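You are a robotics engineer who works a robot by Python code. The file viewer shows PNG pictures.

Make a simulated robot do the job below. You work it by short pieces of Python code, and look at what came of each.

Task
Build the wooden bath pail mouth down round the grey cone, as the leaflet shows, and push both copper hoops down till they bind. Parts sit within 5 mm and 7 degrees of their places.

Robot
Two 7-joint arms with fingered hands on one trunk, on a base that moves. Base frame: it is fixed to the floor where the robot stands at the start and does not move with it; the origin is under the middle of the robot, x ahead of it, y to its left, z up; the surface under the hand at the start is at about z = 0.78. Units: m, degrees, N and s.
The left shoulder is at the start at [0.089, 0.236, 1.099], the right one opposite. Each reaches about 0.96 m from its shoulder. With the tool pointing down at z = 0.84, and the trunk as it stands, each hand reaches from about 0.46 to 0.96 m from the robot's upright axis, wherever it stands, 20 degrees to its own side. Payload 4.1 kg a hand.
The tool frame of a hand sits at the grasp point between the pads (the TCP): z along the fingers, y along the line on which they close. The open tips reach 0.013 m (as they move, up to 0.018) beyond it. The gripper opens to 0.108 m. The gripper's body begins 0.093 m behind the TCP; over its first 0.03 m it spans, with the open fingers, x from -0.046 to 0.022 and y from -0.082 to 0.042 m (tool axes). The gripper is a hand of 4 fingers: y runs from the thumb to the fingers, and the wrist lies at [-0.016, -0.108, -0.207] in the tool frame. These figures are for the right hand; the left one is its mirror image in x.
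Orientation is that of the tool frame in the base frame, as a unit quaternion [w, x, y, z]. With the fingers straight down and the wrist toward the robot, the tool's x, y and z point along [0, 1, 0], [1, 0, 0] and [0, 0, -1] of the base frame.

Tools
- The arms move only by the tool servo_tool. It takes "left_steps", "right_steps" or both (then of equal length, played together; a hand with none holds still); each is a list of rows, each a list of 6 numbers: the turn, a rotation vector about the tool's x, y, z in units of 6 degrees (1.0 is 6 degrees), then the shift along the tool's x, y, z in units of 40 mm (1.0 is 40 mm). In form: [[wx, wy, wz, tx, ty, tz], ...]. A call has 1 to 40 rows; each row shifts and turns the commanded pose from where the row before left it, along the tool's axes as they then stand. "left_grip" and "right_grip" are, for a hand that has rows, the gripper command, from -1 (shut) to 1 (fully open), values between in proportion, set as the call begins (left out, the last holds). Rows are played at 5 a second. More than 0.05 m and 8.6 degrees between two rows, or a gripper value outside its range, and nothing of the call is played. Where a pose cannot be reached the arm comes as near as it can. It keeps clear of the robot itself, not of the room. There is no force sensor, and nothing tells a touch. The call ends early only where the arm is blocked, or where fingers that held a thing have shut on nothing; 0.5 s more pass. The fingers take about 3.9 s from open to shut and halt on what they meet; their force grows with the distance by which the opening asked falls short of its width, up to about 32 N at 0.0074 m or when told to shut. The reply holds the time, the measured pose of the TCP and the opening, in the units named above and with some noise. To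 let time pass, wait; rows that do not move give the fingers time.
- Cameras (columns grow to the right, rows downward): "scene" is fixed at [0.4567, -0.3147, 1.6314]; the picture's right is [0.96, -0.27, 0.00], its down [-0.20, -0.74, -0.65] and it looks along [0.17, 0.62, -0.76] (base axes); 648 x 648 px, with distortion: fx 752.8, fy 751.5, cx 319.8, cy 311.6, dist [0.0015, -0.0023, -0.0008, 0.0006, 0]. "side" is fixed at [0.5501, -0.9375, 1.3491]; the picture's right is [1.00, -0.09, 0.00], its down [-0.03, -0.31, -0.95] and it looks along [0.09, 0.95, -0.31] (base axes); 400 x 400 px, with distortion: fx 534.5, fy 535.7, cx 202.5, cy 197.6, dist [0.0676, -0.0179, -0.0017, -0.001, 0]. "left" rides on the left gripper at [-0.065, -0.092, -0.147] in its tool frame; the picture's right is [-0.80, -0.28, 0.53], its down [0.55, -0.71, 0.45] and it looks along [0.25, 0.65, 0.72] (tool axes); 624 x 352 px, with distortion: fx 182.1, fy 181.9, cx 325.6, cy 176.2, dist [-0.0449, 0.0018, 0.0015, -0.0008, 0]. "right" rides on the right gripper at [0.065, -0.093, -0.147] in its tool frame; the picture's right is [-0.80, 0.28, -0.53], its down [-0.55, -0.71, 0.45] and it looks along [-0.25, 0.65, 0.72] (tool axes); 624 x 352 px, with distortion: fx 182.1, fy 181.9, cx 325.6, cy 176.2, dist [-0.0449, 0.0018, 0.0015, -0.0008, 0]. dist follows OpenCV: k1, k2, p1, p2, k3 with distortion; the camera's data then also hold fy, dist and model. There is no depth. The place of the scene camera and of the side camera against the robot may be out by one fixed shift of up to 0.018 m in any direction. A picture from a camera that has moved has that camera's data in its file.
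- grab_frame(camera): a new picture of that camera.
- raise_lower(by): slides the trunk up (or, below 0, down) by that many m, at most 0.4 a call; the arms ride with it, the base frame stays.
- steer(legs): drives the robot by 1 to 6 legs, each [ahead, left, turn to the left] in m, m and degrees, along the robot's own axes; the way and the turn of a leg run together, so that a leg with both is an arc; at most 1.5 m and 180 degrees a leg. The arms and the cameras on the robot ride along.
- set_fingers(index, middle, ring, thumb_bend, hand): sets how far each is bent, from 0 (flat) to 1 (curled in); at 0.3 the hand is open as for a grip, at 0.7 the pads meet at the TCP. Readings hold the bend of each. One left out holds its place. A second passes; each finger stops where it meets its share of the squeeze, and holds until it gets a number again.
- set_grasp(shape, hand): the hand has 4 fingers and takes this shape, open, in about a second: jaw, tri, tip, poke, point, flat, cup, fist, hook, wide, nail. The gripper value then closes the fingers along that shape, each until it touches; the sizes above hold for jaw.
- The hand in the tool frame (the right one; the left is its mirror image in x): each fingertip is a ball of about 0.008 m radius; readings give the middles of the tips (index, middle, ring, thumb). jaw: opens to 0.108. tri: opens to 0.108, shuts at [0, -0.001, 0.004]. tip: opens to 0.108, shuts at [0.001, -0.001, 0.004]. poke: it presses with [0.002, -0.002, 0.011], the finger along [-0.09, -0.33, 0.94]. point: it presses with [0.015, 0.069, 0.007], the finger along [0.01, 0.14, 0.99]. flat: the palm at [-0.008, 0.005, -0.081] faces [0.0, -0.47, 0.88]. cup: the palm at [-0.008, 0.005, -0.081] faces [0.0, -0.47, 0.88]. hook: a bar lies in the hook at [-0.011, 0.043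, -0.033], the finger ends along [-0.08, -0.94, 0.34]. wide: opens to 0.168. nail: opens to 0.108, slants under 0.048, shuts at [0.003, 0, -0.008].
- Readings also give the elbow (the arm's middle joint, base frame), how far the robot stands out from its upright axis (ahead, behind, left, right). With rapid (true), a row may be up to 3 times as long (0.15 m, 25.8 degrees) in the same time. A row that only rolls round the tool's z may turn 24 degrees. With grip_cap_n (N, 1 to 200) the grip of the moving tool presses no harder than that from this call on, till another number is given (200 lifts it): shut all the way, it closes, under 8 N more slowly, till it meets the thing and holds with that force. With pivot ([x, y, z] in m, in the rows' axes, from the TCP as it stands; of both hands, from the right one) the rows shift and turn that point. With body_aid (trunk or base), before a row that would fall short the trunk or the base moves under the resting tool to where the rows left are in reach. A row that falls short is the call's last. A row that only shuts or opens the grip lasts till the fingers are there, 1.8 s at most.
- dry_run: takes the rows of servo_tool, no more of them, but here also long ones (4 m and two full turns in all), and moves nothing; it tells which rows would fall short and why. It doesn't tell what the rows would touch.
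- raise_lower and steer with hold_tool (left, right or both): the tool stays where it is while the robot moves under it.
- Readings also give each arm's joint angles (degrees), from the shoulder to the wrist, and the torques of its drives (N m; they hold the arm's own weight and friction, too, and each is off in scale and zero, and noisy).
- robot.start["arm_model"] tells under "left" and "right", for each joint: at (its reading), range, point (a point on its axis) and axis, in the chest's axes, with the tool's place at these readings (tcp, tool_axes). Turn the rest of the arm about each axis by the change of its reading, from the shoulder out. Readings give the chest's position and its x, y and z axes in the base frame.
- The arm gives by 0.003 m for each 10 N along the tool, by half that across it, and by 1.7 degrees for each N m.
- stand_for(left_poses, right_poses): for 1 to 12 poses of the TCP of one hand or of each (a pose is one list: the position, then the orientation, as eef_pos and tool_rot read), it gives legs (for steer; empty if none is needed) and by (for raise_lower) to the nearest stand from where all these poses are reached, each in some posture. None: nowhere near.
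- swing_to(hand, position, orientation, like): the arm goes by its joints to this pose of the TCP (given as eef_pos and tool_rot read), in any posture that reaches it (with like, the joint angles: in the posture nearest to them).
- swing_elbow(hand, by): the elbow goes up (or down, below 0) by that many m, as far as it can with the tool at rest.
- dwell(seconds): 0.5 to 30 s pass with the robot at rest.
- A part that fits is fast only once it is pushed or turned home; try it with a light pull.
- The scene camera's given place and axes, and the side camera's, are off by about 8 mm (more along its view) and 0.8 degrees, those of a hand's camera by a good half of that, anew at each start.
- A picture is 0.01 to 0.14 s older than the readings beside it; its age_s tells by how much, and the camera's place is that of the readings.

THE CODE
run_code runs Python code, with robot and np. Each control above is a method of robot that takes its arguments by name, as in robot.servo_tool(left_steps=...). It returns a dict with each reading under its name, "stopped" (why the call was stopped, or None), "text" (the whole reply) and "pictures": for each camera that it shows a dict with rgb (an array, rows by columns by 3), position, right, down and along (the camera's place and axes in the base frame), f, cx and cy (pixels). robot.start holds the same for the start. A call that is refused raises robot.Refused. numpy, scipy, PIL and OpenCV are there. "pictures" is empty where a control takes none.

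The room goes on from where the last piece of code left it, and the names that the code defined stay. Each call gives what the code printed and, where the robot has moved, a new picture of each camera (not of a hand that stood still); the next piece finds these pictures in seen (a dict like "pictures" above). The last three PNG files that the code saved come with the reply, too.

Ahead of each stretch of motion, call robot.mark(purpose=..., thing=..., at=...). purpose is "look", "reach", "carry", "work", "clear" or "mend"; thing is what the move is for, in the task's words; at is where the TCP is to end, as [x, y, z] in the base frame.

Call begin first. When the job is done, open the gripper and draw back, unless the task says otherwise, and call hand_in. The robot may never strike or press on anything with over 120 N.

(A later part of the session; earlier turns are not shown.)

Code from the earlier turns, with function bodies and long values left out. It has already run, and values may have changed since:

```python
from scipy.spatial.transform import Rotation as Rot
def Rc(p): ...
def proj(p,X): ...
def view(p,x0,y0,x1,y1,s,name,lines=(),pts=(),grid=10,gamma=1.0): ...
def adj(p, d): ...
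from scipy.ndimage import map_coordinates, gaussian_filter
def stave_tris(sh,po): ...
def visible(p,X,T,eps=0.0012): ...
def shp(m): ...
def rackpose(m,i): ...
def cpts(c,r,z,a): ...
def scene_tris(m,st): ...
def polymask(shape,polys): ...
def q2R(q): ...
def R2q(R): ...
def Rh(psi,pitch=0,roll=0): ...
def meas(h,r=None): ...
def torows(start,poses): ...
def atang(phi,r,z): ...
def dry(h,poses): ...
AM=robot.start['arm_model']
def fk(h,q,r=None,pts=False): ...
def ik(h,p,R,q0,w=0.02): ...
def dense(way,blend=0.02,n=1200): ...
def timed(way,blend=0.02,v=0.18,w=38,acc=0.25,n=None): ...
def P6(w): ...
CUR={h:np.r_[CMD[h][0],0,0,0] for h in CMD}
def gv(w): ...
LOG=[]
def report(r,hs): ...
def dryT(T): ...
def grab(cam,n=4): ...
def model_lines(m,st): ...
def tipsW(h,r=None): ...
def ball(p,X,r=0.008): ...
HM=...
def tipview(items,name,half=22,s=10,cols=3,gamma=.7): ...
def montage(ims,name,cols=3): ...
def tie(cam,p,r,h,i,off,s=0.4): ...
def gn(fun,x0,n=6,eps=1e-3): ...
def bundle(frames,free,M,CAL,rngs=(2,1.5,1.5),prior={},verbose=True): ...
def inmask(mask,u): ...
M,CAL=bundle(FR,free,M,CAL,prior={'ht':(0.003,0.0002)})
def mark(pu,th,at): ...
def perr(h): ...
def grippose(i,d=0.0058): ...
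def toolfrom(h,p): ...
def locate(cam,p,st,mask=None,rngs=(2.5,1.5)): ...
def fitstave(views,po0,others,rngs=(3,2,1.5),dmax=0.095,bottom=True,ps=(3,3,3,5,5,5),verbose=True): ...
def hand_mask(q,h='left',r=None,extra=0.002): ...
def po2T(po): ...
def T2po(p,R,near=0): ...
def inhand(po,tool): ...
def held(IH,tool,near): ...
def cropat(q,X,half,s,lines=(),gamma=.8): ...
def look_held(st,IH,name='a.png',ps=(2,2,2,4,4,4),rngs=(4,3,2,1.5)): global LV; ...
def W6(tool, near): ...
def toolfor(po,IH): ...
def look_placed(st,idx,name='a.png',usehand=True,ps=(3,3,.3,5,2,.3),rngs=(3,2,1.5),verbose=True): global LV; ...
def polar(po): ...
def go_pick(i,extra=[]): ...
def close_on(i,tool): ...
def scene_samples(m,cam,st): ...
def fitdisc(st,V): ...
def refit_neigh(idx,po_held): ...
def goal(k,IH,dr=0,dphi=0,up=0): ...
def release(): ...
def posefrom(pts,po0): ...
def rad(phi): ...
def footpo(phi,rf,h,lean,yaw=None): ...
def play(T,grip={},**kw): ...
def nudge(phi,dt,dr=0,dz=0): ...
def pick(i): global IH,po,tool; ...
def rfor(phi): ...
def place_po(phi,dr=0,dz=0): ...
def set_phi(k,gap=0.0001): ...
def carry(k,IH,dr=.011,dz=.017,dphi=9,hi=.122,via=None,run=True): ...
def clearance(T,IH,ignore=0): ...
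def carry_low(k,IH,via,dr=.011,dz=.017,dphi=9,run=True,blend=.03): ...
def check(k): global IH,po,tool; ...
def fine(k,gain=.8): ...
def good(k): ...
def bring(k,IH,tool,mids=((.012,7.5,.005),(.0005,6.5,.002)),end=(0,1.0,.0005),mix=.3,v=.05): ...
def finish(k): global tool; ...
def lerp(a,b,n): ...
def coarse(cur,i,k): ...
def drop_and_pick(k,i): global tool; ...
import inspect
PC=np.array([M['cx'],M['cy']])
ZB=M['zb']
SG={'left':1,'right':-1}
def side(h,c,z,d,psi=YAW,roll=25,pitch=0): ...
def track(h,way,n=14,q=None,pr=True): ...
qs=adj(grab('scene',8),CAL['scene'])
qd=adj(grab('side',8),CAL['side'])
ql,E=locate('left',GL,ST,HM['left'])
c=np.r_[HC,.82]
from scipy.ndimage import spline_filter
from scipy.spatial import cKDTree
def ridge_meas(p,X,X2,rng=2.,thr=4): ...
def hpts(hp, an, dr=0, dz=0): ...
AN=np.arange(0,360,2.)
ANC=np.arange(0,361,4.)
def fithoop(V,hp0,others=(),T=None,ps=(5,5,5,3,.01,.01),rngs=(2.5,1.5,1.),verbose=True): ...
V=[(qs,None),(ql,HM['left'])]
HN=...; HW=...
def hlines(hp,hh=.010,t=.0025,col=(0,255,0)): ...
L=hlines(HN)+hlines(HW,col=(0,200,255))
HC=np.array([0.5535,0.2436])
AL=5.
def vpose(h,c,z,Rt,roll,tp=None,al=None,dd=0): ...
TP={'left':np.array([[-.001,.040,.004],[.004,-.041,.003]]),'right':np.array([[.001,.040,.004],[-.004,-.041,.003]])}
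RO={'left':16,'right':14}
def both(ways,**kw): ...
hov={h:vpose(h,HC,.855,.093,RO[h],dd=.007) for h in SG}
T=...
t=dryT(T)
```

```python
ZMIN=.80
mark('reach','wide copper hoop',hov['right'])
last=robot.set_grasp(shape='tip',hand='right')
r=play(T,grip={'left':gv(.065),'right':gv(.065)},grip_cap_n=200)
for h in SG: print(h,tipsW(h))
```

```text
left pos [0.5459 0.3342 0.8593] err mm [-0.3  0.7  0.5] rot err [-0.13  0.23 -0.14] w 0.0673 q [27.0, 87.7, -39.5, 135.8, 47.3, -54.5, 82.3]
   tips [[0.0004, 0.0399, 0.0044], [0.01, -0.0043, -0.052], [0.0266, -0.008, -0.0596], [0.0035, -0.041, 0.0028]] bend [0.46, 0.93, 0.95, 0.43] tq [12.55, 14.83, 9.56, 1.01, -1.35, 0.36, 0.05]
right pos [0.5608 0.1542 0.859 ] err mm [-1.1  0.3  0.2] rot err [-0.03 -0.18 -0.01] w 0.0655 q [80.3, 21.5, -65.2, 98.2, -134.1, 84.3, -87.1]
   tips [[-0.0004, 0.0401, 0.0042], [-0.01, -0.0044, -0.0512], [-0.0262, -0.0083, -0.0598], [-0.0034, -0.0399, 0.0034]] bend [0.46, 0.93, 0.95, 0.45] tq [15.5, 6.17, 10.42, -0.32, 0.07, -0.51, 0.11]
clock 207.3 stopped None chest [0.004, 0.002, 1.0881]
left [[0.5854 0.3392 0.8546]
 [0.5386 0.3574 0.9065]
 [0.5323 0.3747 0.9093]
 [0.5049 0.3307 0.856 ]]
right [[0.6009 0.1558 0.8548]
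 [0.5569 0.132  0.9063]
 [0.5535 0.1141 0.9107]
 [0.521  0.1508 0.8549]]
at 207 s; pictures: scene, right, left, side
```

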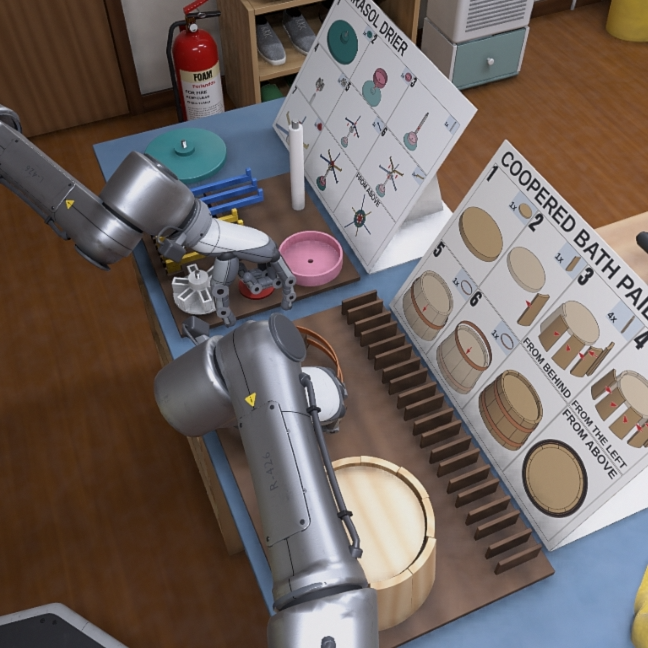

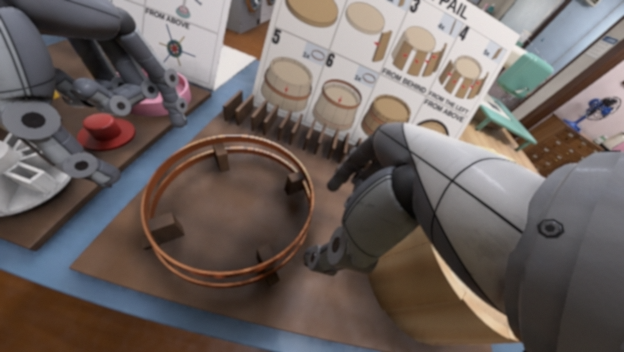

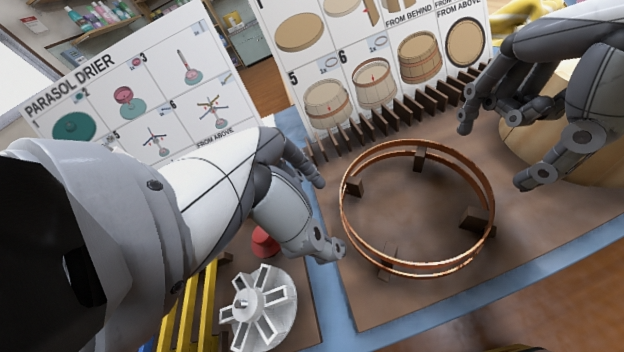

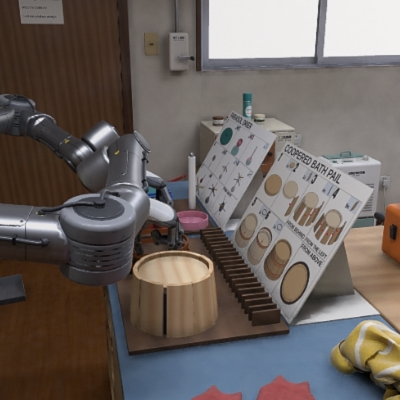

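```python
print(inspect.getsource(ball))
GL=grab('left',6);GR=grab('right',6);ql=adj(GL,CAL['left']);qr=adj(GR,CAL['right']);HOV=dict(GL=GL,GR=GR,last=last)
for nm,q in(('left',ql),('right',qr)):
    print(nm);a=fithoop([(q,HM[nm])],HN,[HW],ps=(5,5,5,.01,.01,.01),rngs=(3,2,1));a=fithoop([(q,HM[nm])],HW,[HN],ps=(5,5,5,.01,.01,.01),rngs=(3,2,1))
def tipl(q): return [(ball(q,X,.008),(255,255,0)) for h in SG for X in tipsW(h)[[0,3]]]
L=[hpts(HN,ANC),(hpts(HW,ANC),(0,200,255))]
view(ql,280,70,600,300,4.3,'a.png',lines=L+tipl(ql),grid=20,gamma=.8);view(qr,60,80,380,310,4.3,'b.png',lines=L+tipl(qr),grid=20,gamma=.8)
```

```text
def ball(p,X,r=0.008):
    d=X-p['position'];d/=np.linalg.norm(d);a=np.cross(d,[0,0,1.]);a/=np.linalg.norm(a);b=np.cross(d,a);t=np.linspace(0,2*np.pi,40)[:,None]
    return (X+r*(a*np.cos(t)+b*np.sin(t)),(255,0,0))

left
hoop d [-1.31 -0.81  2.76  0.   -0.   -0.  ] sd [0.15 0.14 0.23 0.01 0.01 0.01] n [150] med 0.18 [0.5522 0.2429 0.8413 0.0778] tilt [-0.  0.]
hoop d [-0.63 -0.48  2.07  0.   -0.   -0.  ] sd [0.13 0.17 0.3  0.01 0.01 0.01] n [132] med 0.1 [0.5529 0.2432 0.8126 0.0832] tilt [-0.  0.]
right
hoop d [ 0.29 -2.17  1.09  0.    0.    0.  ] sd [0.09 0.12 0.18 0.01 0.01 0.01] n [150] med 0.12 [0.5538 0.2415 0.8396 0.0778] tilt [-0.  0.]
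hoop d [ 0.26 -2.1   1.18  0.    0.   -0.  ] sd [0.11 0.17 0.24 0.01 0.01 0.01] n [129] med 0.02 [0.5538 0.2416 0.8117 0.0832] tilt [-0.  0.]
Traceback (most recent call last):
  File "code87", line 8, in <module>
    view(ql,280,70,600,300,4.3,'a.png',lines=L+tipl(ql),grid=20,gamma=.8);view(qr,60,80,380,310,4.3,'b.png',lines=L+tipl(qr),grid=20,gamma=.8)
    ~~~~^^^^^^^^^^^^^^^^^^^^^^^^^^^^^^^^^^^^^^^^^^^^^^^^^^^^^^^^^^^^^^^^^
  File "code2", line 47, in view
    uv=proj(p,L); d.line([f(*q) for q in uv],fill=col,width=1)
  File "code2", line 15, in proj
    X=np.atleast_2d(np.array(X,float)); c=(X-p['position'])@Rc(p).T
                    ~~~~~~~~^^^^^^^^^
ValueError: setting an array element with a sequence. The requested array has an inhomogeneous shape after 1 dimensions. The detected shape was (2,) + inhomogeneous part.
at 207 s; pictures: none, as the robot has not moved
```

```python
def tipl(q): return [(ball(q,X,.008)[0],(255,255,0)) for h in SG for X in tipsW(h)[[0,3]]]
view(ql,280,70,600,300,4.3,'a.png',lines=L+tipl(ql),grid=20,gamma=.8);view(qr,60,80,380,310,4.3,'b.png',lines=L+tipl(qr),grid=20,gamma=.8)
qs=adj(grab('scene',4),CAL['scene']);qd=adj(grab('side',4),CAL['side'])
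montage([cropat(qs,meas('left')[0],50,6.9,tipl(qs)+L),cropat(qd,meas('right')[0],40,8.6,tipl(qd)+L)],'c.png')
```

```text
at 207 s; pictures: a.png, b.png, c.png
```

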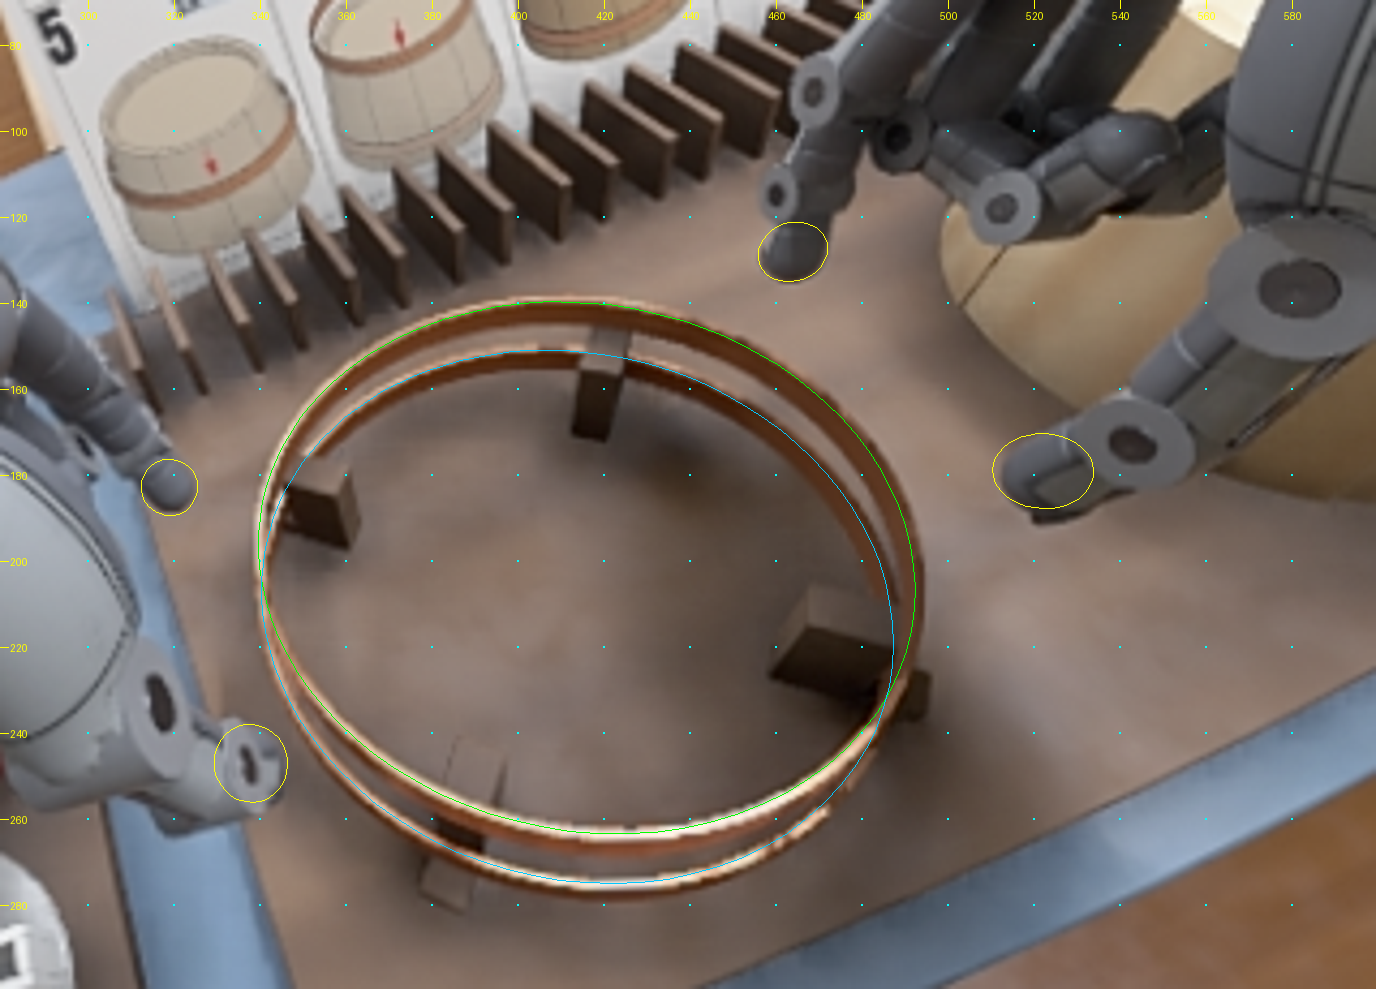

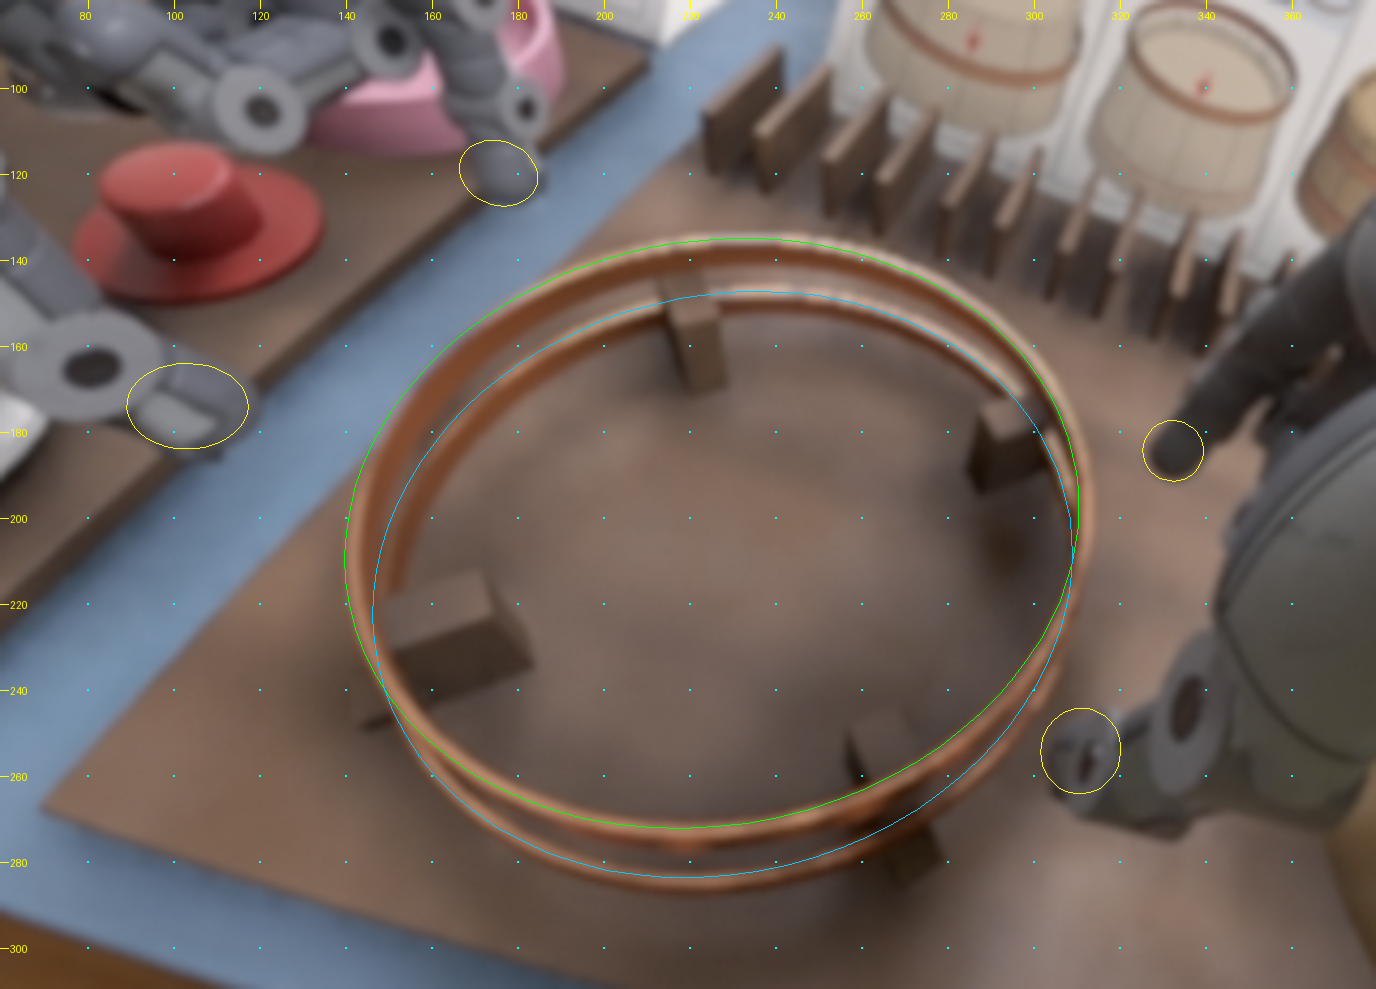

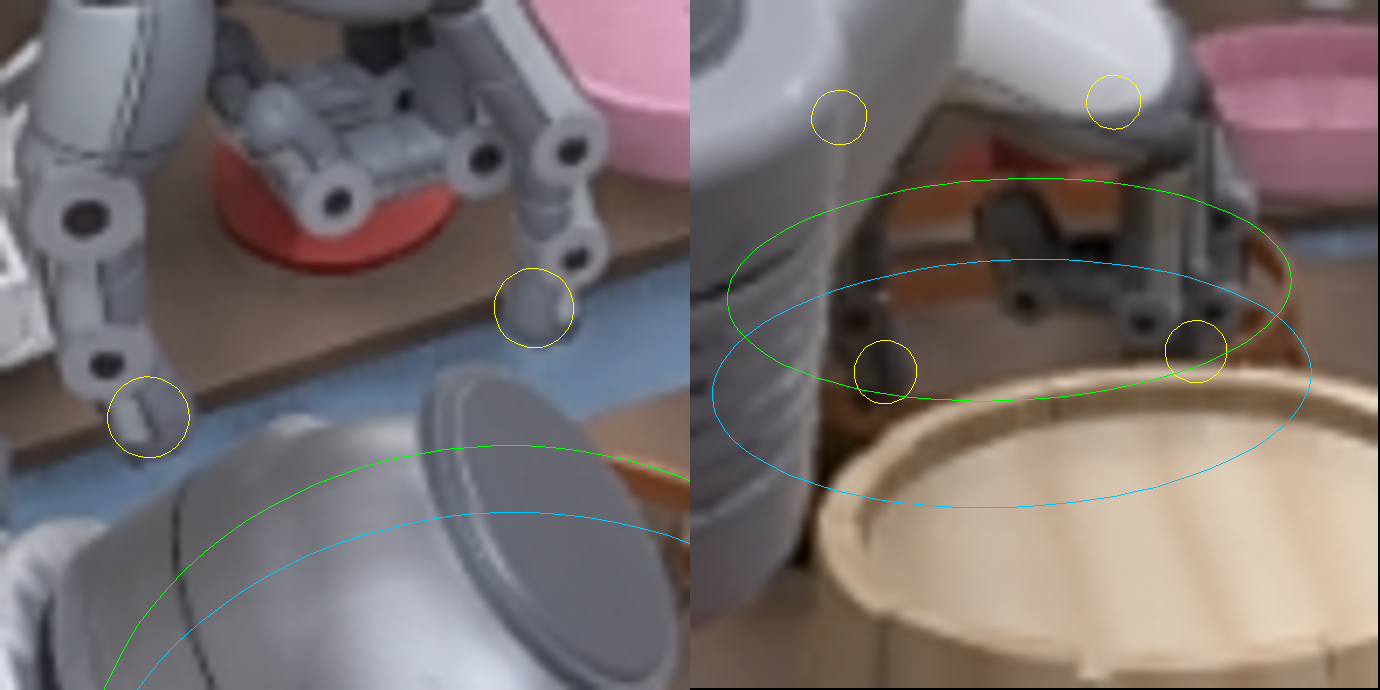

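```python
def calcam(G,cam,hoops,mk,ps=(8,8,8,4,4,4),ties=()):
    E=np.zeros(6)
    for rng in(3,2,1):
        q=adj(G,CAL[cam]+E*1e-3);me=[]
        for hp in hoops:
            A=hpts(hp,AN);u,n,ok,g=ridge_meas(q,A,hpts(hp,AN+.1),rng);ok&=inmask(mk,u)
            for o in hoops:
                if o is not hp: ok&=cKDTree(proj(q,hpts(o,np.arange(0,360,.5)))).query(proj(q,A))[0]>3.5
            me.append((A[ok],u[ok],n[ok]))
        def fun(x):
            q=adj(G,CAL[cam]+x*1e-3);e=np.concatenate([((proj(q,A)-u)*n).sum(1)/.3 for A,u,n in me]);r=np.concatenate([e,x/ps]+[(proj(q,X)[0]-uv)/.6 for X,uv in ties]);return r,np.arange(len(r))<len(e),np.r_[np.full(len(e),.3),np.ones(len(r)-len(e))]
        E,sd=gn(fun,E)
    print(cam,'E',E.round(1),'sd',sd.round(1));return E
ER=calcam(GR,'right',[HN,HW],HM['right'],ties=[(tipsW('right')[0],(332.3,184.8))]);CAL['right']=CAL['right']+ER*1e-3
TP={h:np.array(last[h+'_fingertips'])[[0,3]] for h in SG}
W={h:[CUR[h],vpose(h,HC,.8045,.093,RO[h],dd=.006),vpose(h,HC,.8045,.093,RO[h],dd=-.002)] for h in SG}
T=both(W,blend=.006,v=.05,acc=.05);t=dryT(T);assert t.startswith('every'),t
mark('reach','wide copper hoop',W['left'][-1]);r=play(T)
def tiprep(c):
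    for h in SG:
        P=tipsW(h)[[0,3]];d=P[:,:2]-c;print(h,'tips r',(np.hypot(*d.T)*1e3).round(1),'ang',np.degrees(np.arctan2(d[:,1],d[:,0])).round(1),'z',P[:,2].round(4),'deflect mm',((np.array(last[h+'_fingertips'])[[0,3]]-TP[h])*1e3).round(1).tolist())
tiprep(HC)
```

```text
right E [-4.   0.4 -0.2 -2.2 -1.   0.4] sd [3.6 4.6 4.4 0.9 0.7 0.5]
left pos [0.5473 0.3255 0.8081] err mm [ 0.3  1.3 -0.4] rot err [ 0.17  0.22 -0.09] w 0.065 q [22.8, 81.4, -42.1, 133.6, 37.3, -54.1, 82.6]
   tips [[-0.0006, 0.0373, 0.0043], [0.01, -0.004, -0.0523], [0.0275, -0.0077, -0.061], [0.0038, -0.0393, 0.0022]] bend [0.47, 0.93, 0.96, 0.43] tq [12.92, 14.27, 9.71, 3.85, -1.04, 1.12, 0.14]
right pos [0.5615 0.1632 0.8077] err mm [ 1.   0.3 -0.9] rot err [-0.21  0.04 -0.17] w 0.0658 q [77.2, 19.4, -69.0, 95.7, -138.1, 79.8, -87.0]
   tips [[-0.0004, 0.0401, 0.0042], [-0.01, -0.0044, -0.0512], [-0.0262, -0.0083, -0.0598], [-0.004, -0.0411, 0.0036]] bend [0.46, 0.93, 0.95, 0.45] tq [16.07, 4.58, 9.79, 1.69, 0.15, -1.32, 0.1]
clock 210.0 stopped None chest [0.004, 0.0021, 1.0881]
left tips r [90.4 92. ] ang [ 69.9 119.7] z [0.8043 0.8047] deflect mm [[-1.0, -2.6, -0.1], [0.3, 1.7, -0.6]]
right tips r [91.6 91.4] ang [ -58.4 -111.1] z [0.8035 0.8033] deflect mm [[0.0, 0.0, 0.0], [-0.6, -1.2, 0.2]]
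at 210 s; pictures: scene, right, left, side
```

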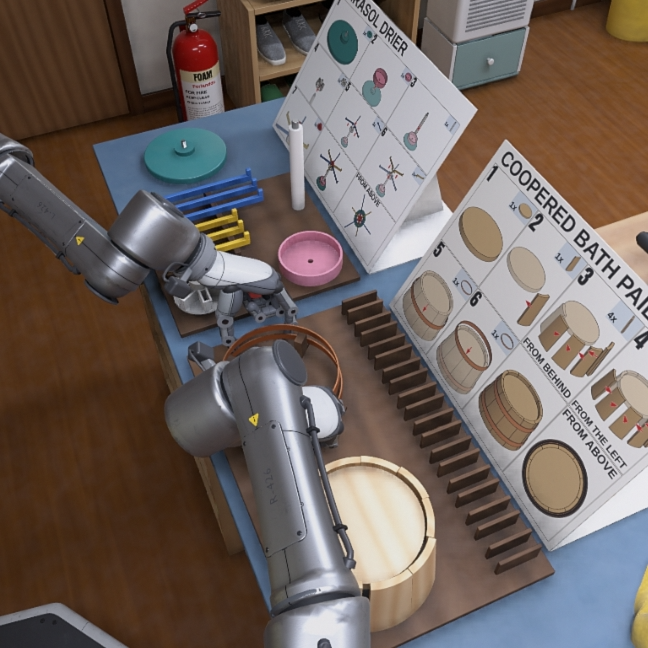

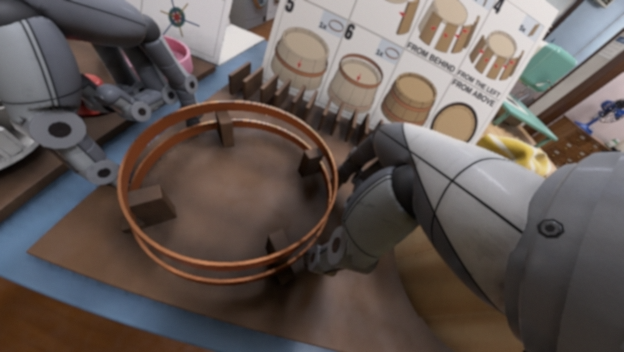

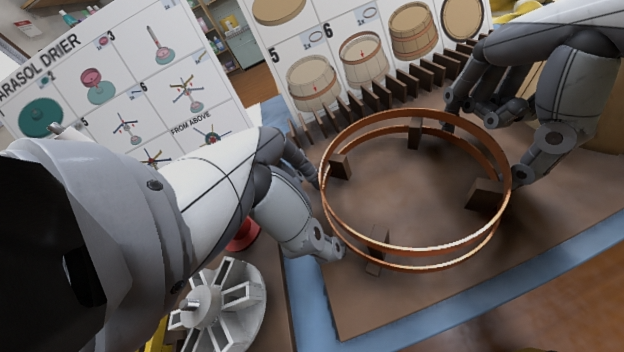

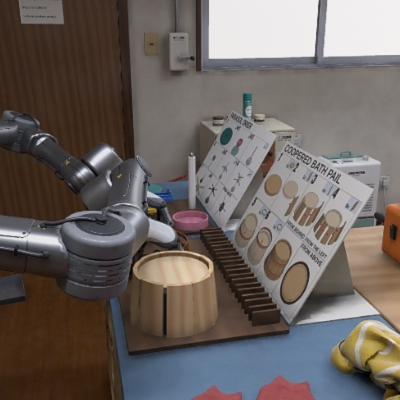

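```python
def axes_(h,r):
    q=r[h+'_joint angles'];a=AM[h];R=np.eye(3);t=np.zeros(3);P=[];A=[];Rs=[]
    for i in range(7):
        ax=np.array(a['axis'][i]);ax=ax/np.linalg.norm(ax);pt=np.array(a['point'][i]);P.append(R@pt+t);A.append(R@ax)
        Ri=Rot.from_rotvec(ax*np.radians(q[i]-a['at'][i])).as_matrix();t=t+R@(pt-Ri@pt);R=R@Ri;Rs.append(R)
    Cc=np.array(r['chest axes']).T;cp=np.array(r['chest position'])
    return np.array(P)@Cc.T+cp,np.array(A)@Cc.T
def gravreg(h,r):
    P,A=axes_(h,r);p,R=fk(h,r[h+'_joint angles'],r);g=np.array([0,0,9.81]);cols=[]
    for X,n in((P[1],1),(P[3],3),(P[5],5)): cols.append([A[j]@np.cross(X-P[j],g)*(j<n) for j in range(7)])
    for v in(SG[h]*R[:,0],R[:,1],R[:,2]): cols.append([A[j]@np.cross(v*.1,g) for j in range(7)])
    for v,n in((np.cross(A[2],A[3])*SG[h],3),(A[3]*SG[h],3),(np.cross(A[4],A[3])*SG[h],4),(np.cross(A[4],A[3]),4),(np.cross(A[2],A[3]),3),(A[3],3)): cols.append([A[j]@np.cross(v*.02,g)*(j<n) for j in range(7)])
    return np.array(cols).T
rs=[r_ for r_ in LOG[:-1] if 'left_joint torques' in r_]
Xs=np.concatenate([np.c_[gravreg('left',r_),np.eye(7)] for r_ in rs]);ys=np.concatenate([r_['left_joint torques'] for r_ in rs]);wt=np.tile([1,1,1,1,4,4,4],len(rs))
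GP=np.linalg.lstsq(np.r_[Xs*wt[:,None],np.eye(19)*.1],np.r_[ys*wt,np.zeros(19)],rcond=None)[0];print(GP.round(2),(Xs@GP-ys).reshape(-1,7).std(0).round(2))
def resid(h,r): return np.array(r[h+'_joint torques'])-gravreg(h,r)@GP[:12]
def force(h,r0,r=None):
    """force that the hand puts on the thing, against the free reading r0"""
    r=r or last;P,A=axes_(h,r);X=tipsW(h,r)[[0,3]].mean(0);J=np.c_[np.cross(A,X-P),A];w=np.array([1,1,1,1.5,5,5,5])/.3
    d=resid(h,r)-resid(h,r0);pr=np.diag([0,0,0,1/.02,1/.2,1/.2])
    return np.linalg.lstsq(np.r_[J*w[:,None],pr],np.r_[d*w,np.zeros(6)],rcond=None)[0]
R0=HOV['last']
for h in SG: print(h,force(h,R0).round(2),resid(h,R0).round(2))
def handcams(n=4):
    return {h:adj(grab(h,n),CAL[h]) for h in SG}
Q=handcams()
for h in SG:
    print(h);a=fithoop([(Q[h],HM[h])],HN,[HW],ps=(5,5,5,.01,.01,.01),rngs=(3,2,1));b=fithoop([(Q[h],HM[h])],HW,[HN],ps=(5,5,5,.01,.01,.01),rngs=(3,2,1));print((b-a)[:3]*1e3)
view(Q['left'],280,70,600,300,4.3,'a.png',grid=0,gamma=.7);view(Q['right'],60,70,380,300,4.3,'b.png',grid=0,gamma=.7)
```

```text
[17.6   3.31  1.92 -0.12  0.68  0.31  3.9   0.67 -2.24 -2.24  3.9   0.67 -1.68  0.75  0.59 -0.16  0.04 -0.07 -0.02] [0.92 0.47 0.62 0.59 0.18 0.2  0.04]
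left [-1.89 -2.8   2.38 -0.01  0.16 -0.06] [-1.22 -0.34 -0.21  0.3   0.18  0.01  0.08]
right [-1.45  2.63  0.    0.01 -0.31  0.13] [-8.02  1.34  2.42 -1.14 -0.24 -0.3   0.13]
left
hoop d [ 0.15 -1.07  0.24 -0.   -0.    0.  ] sd [0.1  0.12 0.16 0.01 0.01 0.01] n [128] med 0.12 [0.5537 0.2426 0.8388 0.0778] tilt [-0.  0.]
hoop d [-0.08 -0.05  0.29  0.    0.    0.  ] sd [0.11 0.17 0.21 0.01 0.01 0.01] n [117] med 0.12 [0.5534 0.2436 0.8108 0.0832] tilt [-0.  0.]
[ -0.2426   0.9635 -27.9921]
right
hoop d [ 0.03 -0.22 -0.73 -0.    0.    0.  ] sd [0.07 0.11 0.13 0.01 0.01 0.01] n [136] med 0.12 [0.5536 0.2435 0.8378 0.0778] tilt [-0.  0.]
hoop d [-0.63  0.65 -0.66 -0.    0.    0.  ] sd [0.08 0.11 0.16 0.01 0.01 0.01] n [142] med 0.01 [0.5529 0.2443 0.8098 0.0832] tilt [-0.  0.]
[ -0.6794   0.8156 -27.9748]
at 210 s; pictures: a.png, b.png
```

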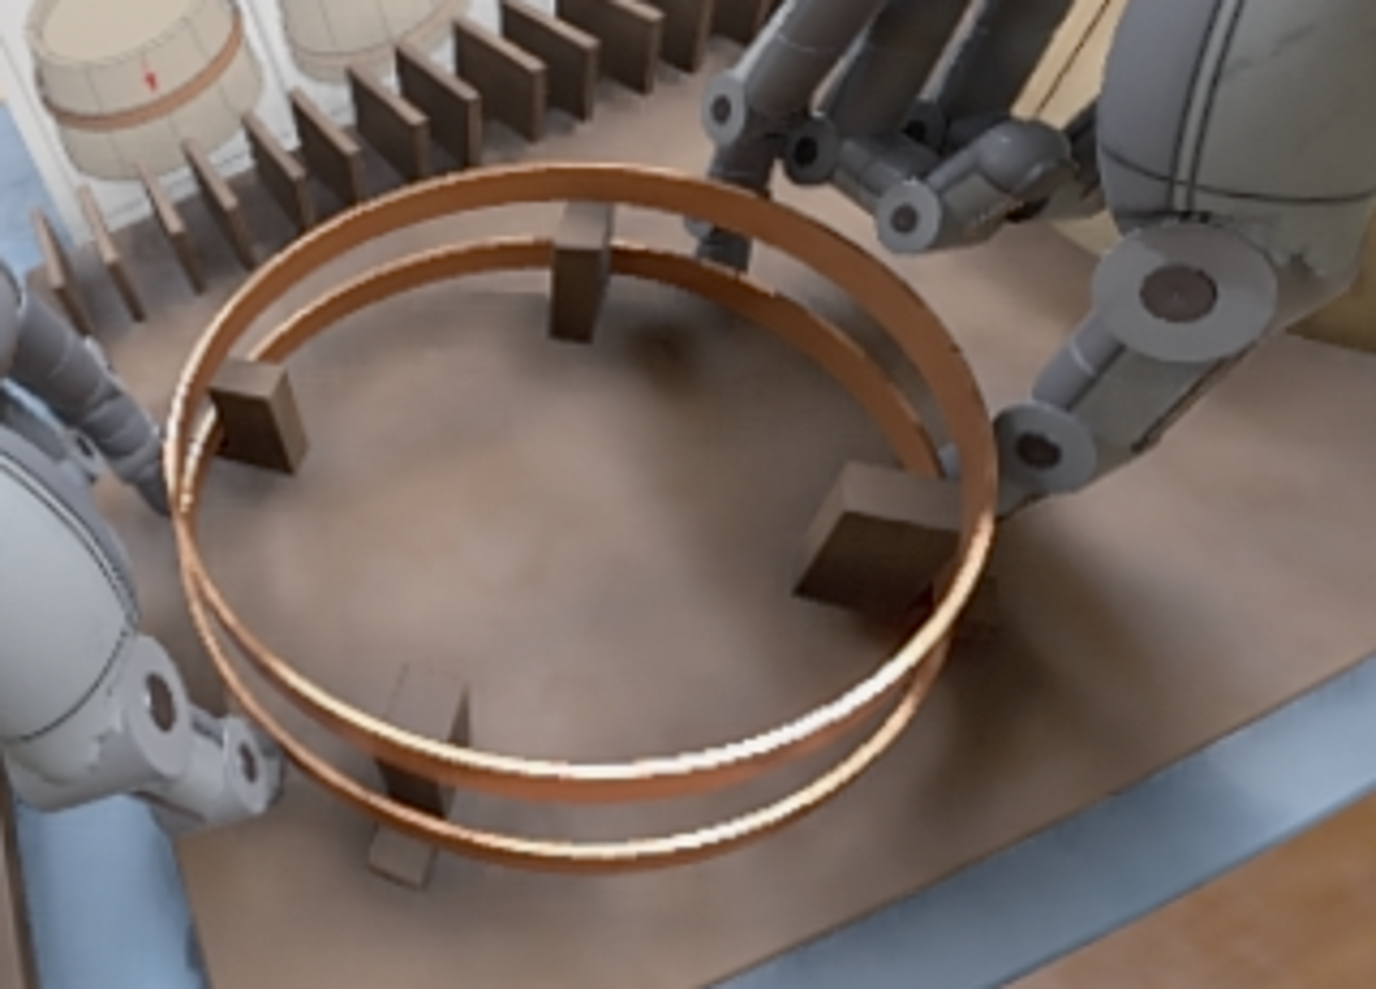

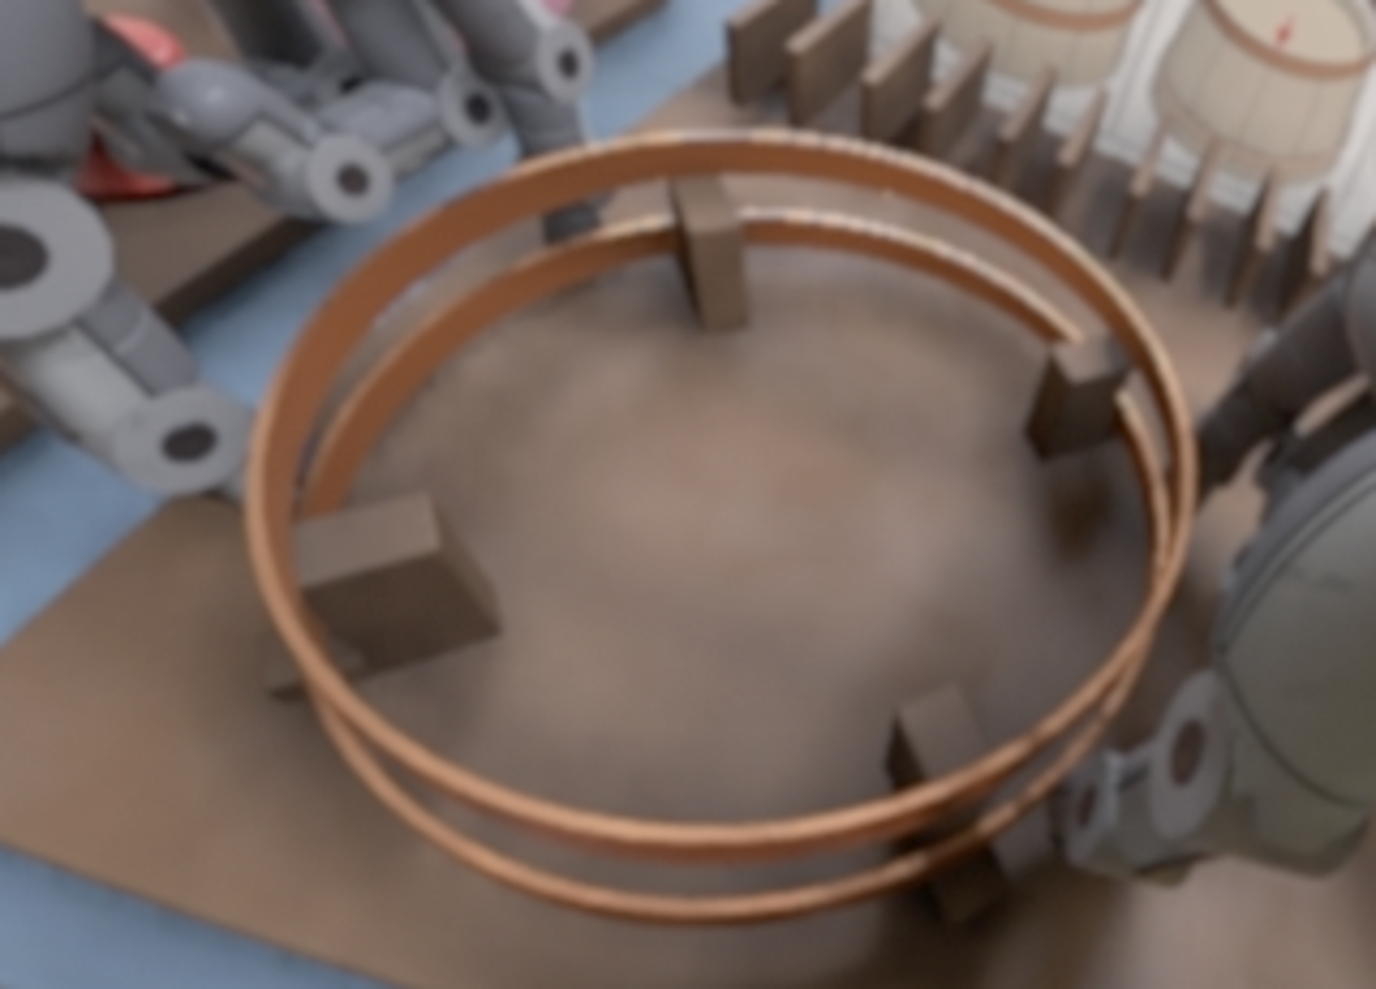

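```python
def shift(h,w,d=(0,0,0),sq=0): return w+np.r_[np.array(d,float)-SG[h]*sq*rad(AL+90),0,0,0]
def go(W,check=True,**kw):
    T=both(W,**kw)
    if check: t=dryT(T);assert t.startswith('every'),t
    r=play(T)
    for h in W: print(h,'force',force(h,R0)[:3].round(1))
    return r
W={h:[CUR[h],shift(h,CUR[h],(.0004,-.0007,0),.002),shift(h,CUR[h],(.0004,-.0007,.011),.002)] for h in SG}
mark('carry','wide copper hoop',W['left'][-1]);r=go(W,blend=.0005,v=.015,acc=.015);tiprep(HC)
Q=handcams()
for h in SG:
    print(h);b0=HW+[0,0,.011,0,0,0];a=fithoop([(Q[h],HM[h])],HN,[b0],ps=(5,5,5,.01,.01,.01),rngs=(2,1.5,1));b=fithoop([(Q[h],HM[h])],b0,[HN],ps=(5,5,5,.01,3,3),rngs=(2.5,2,1));print((b-a)[:3]*1e3)
view(Q['left'],280,70,600,300,4.3,'a.png',grid=0,gamma=.7);view(Q['right'],60,70,380,300,4.3,'b.png',grid=0,gamma=.7)
```

```text
left pos [0.548  0.3227 0.8197] err mm [0.4 1.2 0.2] rot err [ 0.27  0.13 -0.16] w 0.066 q [24.0, 82.1, -41.6, 134.3, 38.9, -54.9, 82.5]
   tips [[0.0011, 0.0386, 0.0039], [0.0087, -0.0042, -0.0554], [0.0272, -0.007, -0.0634], [0.0038, -0.0393, 0.0022]] bend [0.46, 0.95, 0.97, 0.44] tq [13.53, 13.3, 9.71, 4.41, -1.04, 1.66, 0.21]
right pos [0.5614 0.1627 0.8188] err mm [ 0.7 -1.5 -0.8] rot err [-0.2  -0.12 -0.18] w 0.0622 q [77.5, 19.6, -67.6, 96.0, -137.5, 81.1, -87.8]
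   tips [[-0.0004, 0.0379, 0.0037], [-0.0094, -0.0034, -0.0554], [-0.0271, -0.0065, -0.0625], [-0.0037, -0.0396, 0.0027]] bend [0.47, 0.95, 0.97, 0.46] tq [16.12, 2.89, 10.04, 2.01, 0.29, -2.12, 0.26]
clock 212.5 stopped None chest [0.004, 0.0021, 1.0881]
left force [-1.  -5.1  1.9]
right force [-1.4  6.4 -1. ]
left tips r [90.2 89.3] ang [ 68.7 120.2] z [0.8159 0.8163] deflect mm [[0.7, -1.3, -0.5], [0.3, 1.7, -0.6]]
right tips r [91.  91.3] ang [ -59.8 -110.2] z [0.8152 0.8152] deflect mm [[0.0, -2.2, -0.5], [-0.3, 0.3, -0.7]]
left
hoop d [ 0.79 -1.1   0.45 -0.    0.    0.  ] sd [0.1  0.14 0.18 0.01 0.01 0.01] n [128] med 0.11 [0.5543 0.2426 0.839  0.0778] tilt [-0.  0.]
hoop d [-1.77  1.13 -0.65  0.    0.31  0.33] sd [0.32 0.54 0.69 0.01 0.49 0.5 ] n [98] med 0.21 [0.5518 0.2448 0.8208 0.0832] tilt [0.31 0.33]
[ -2.5841   2.1797 -18.143 ]
right
hoop d [-1.1  -1.53 -1.48 -0.   -0.    0.  ] sd [0.09 0.13 0.15 0.01 0.01 0.01] n [118] med 0.12 [0.5524 0.2422 0.837  0.0778] tilt [-0.  0.]
hoop d [ 0.39 -1.29 -5.23 -0.   -0.59  1.41] sd [0.1  0.21 0.54 0.01 0.41 0.28] n [112] med 0.07 [0.5539 0.2424 0.8163 0.0832] tilt [-0.59  1.41]
[  1.4739   0.1844 -20.7881]
at 212 s; pictures: scene, right, left, side, a.png, b.png
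```

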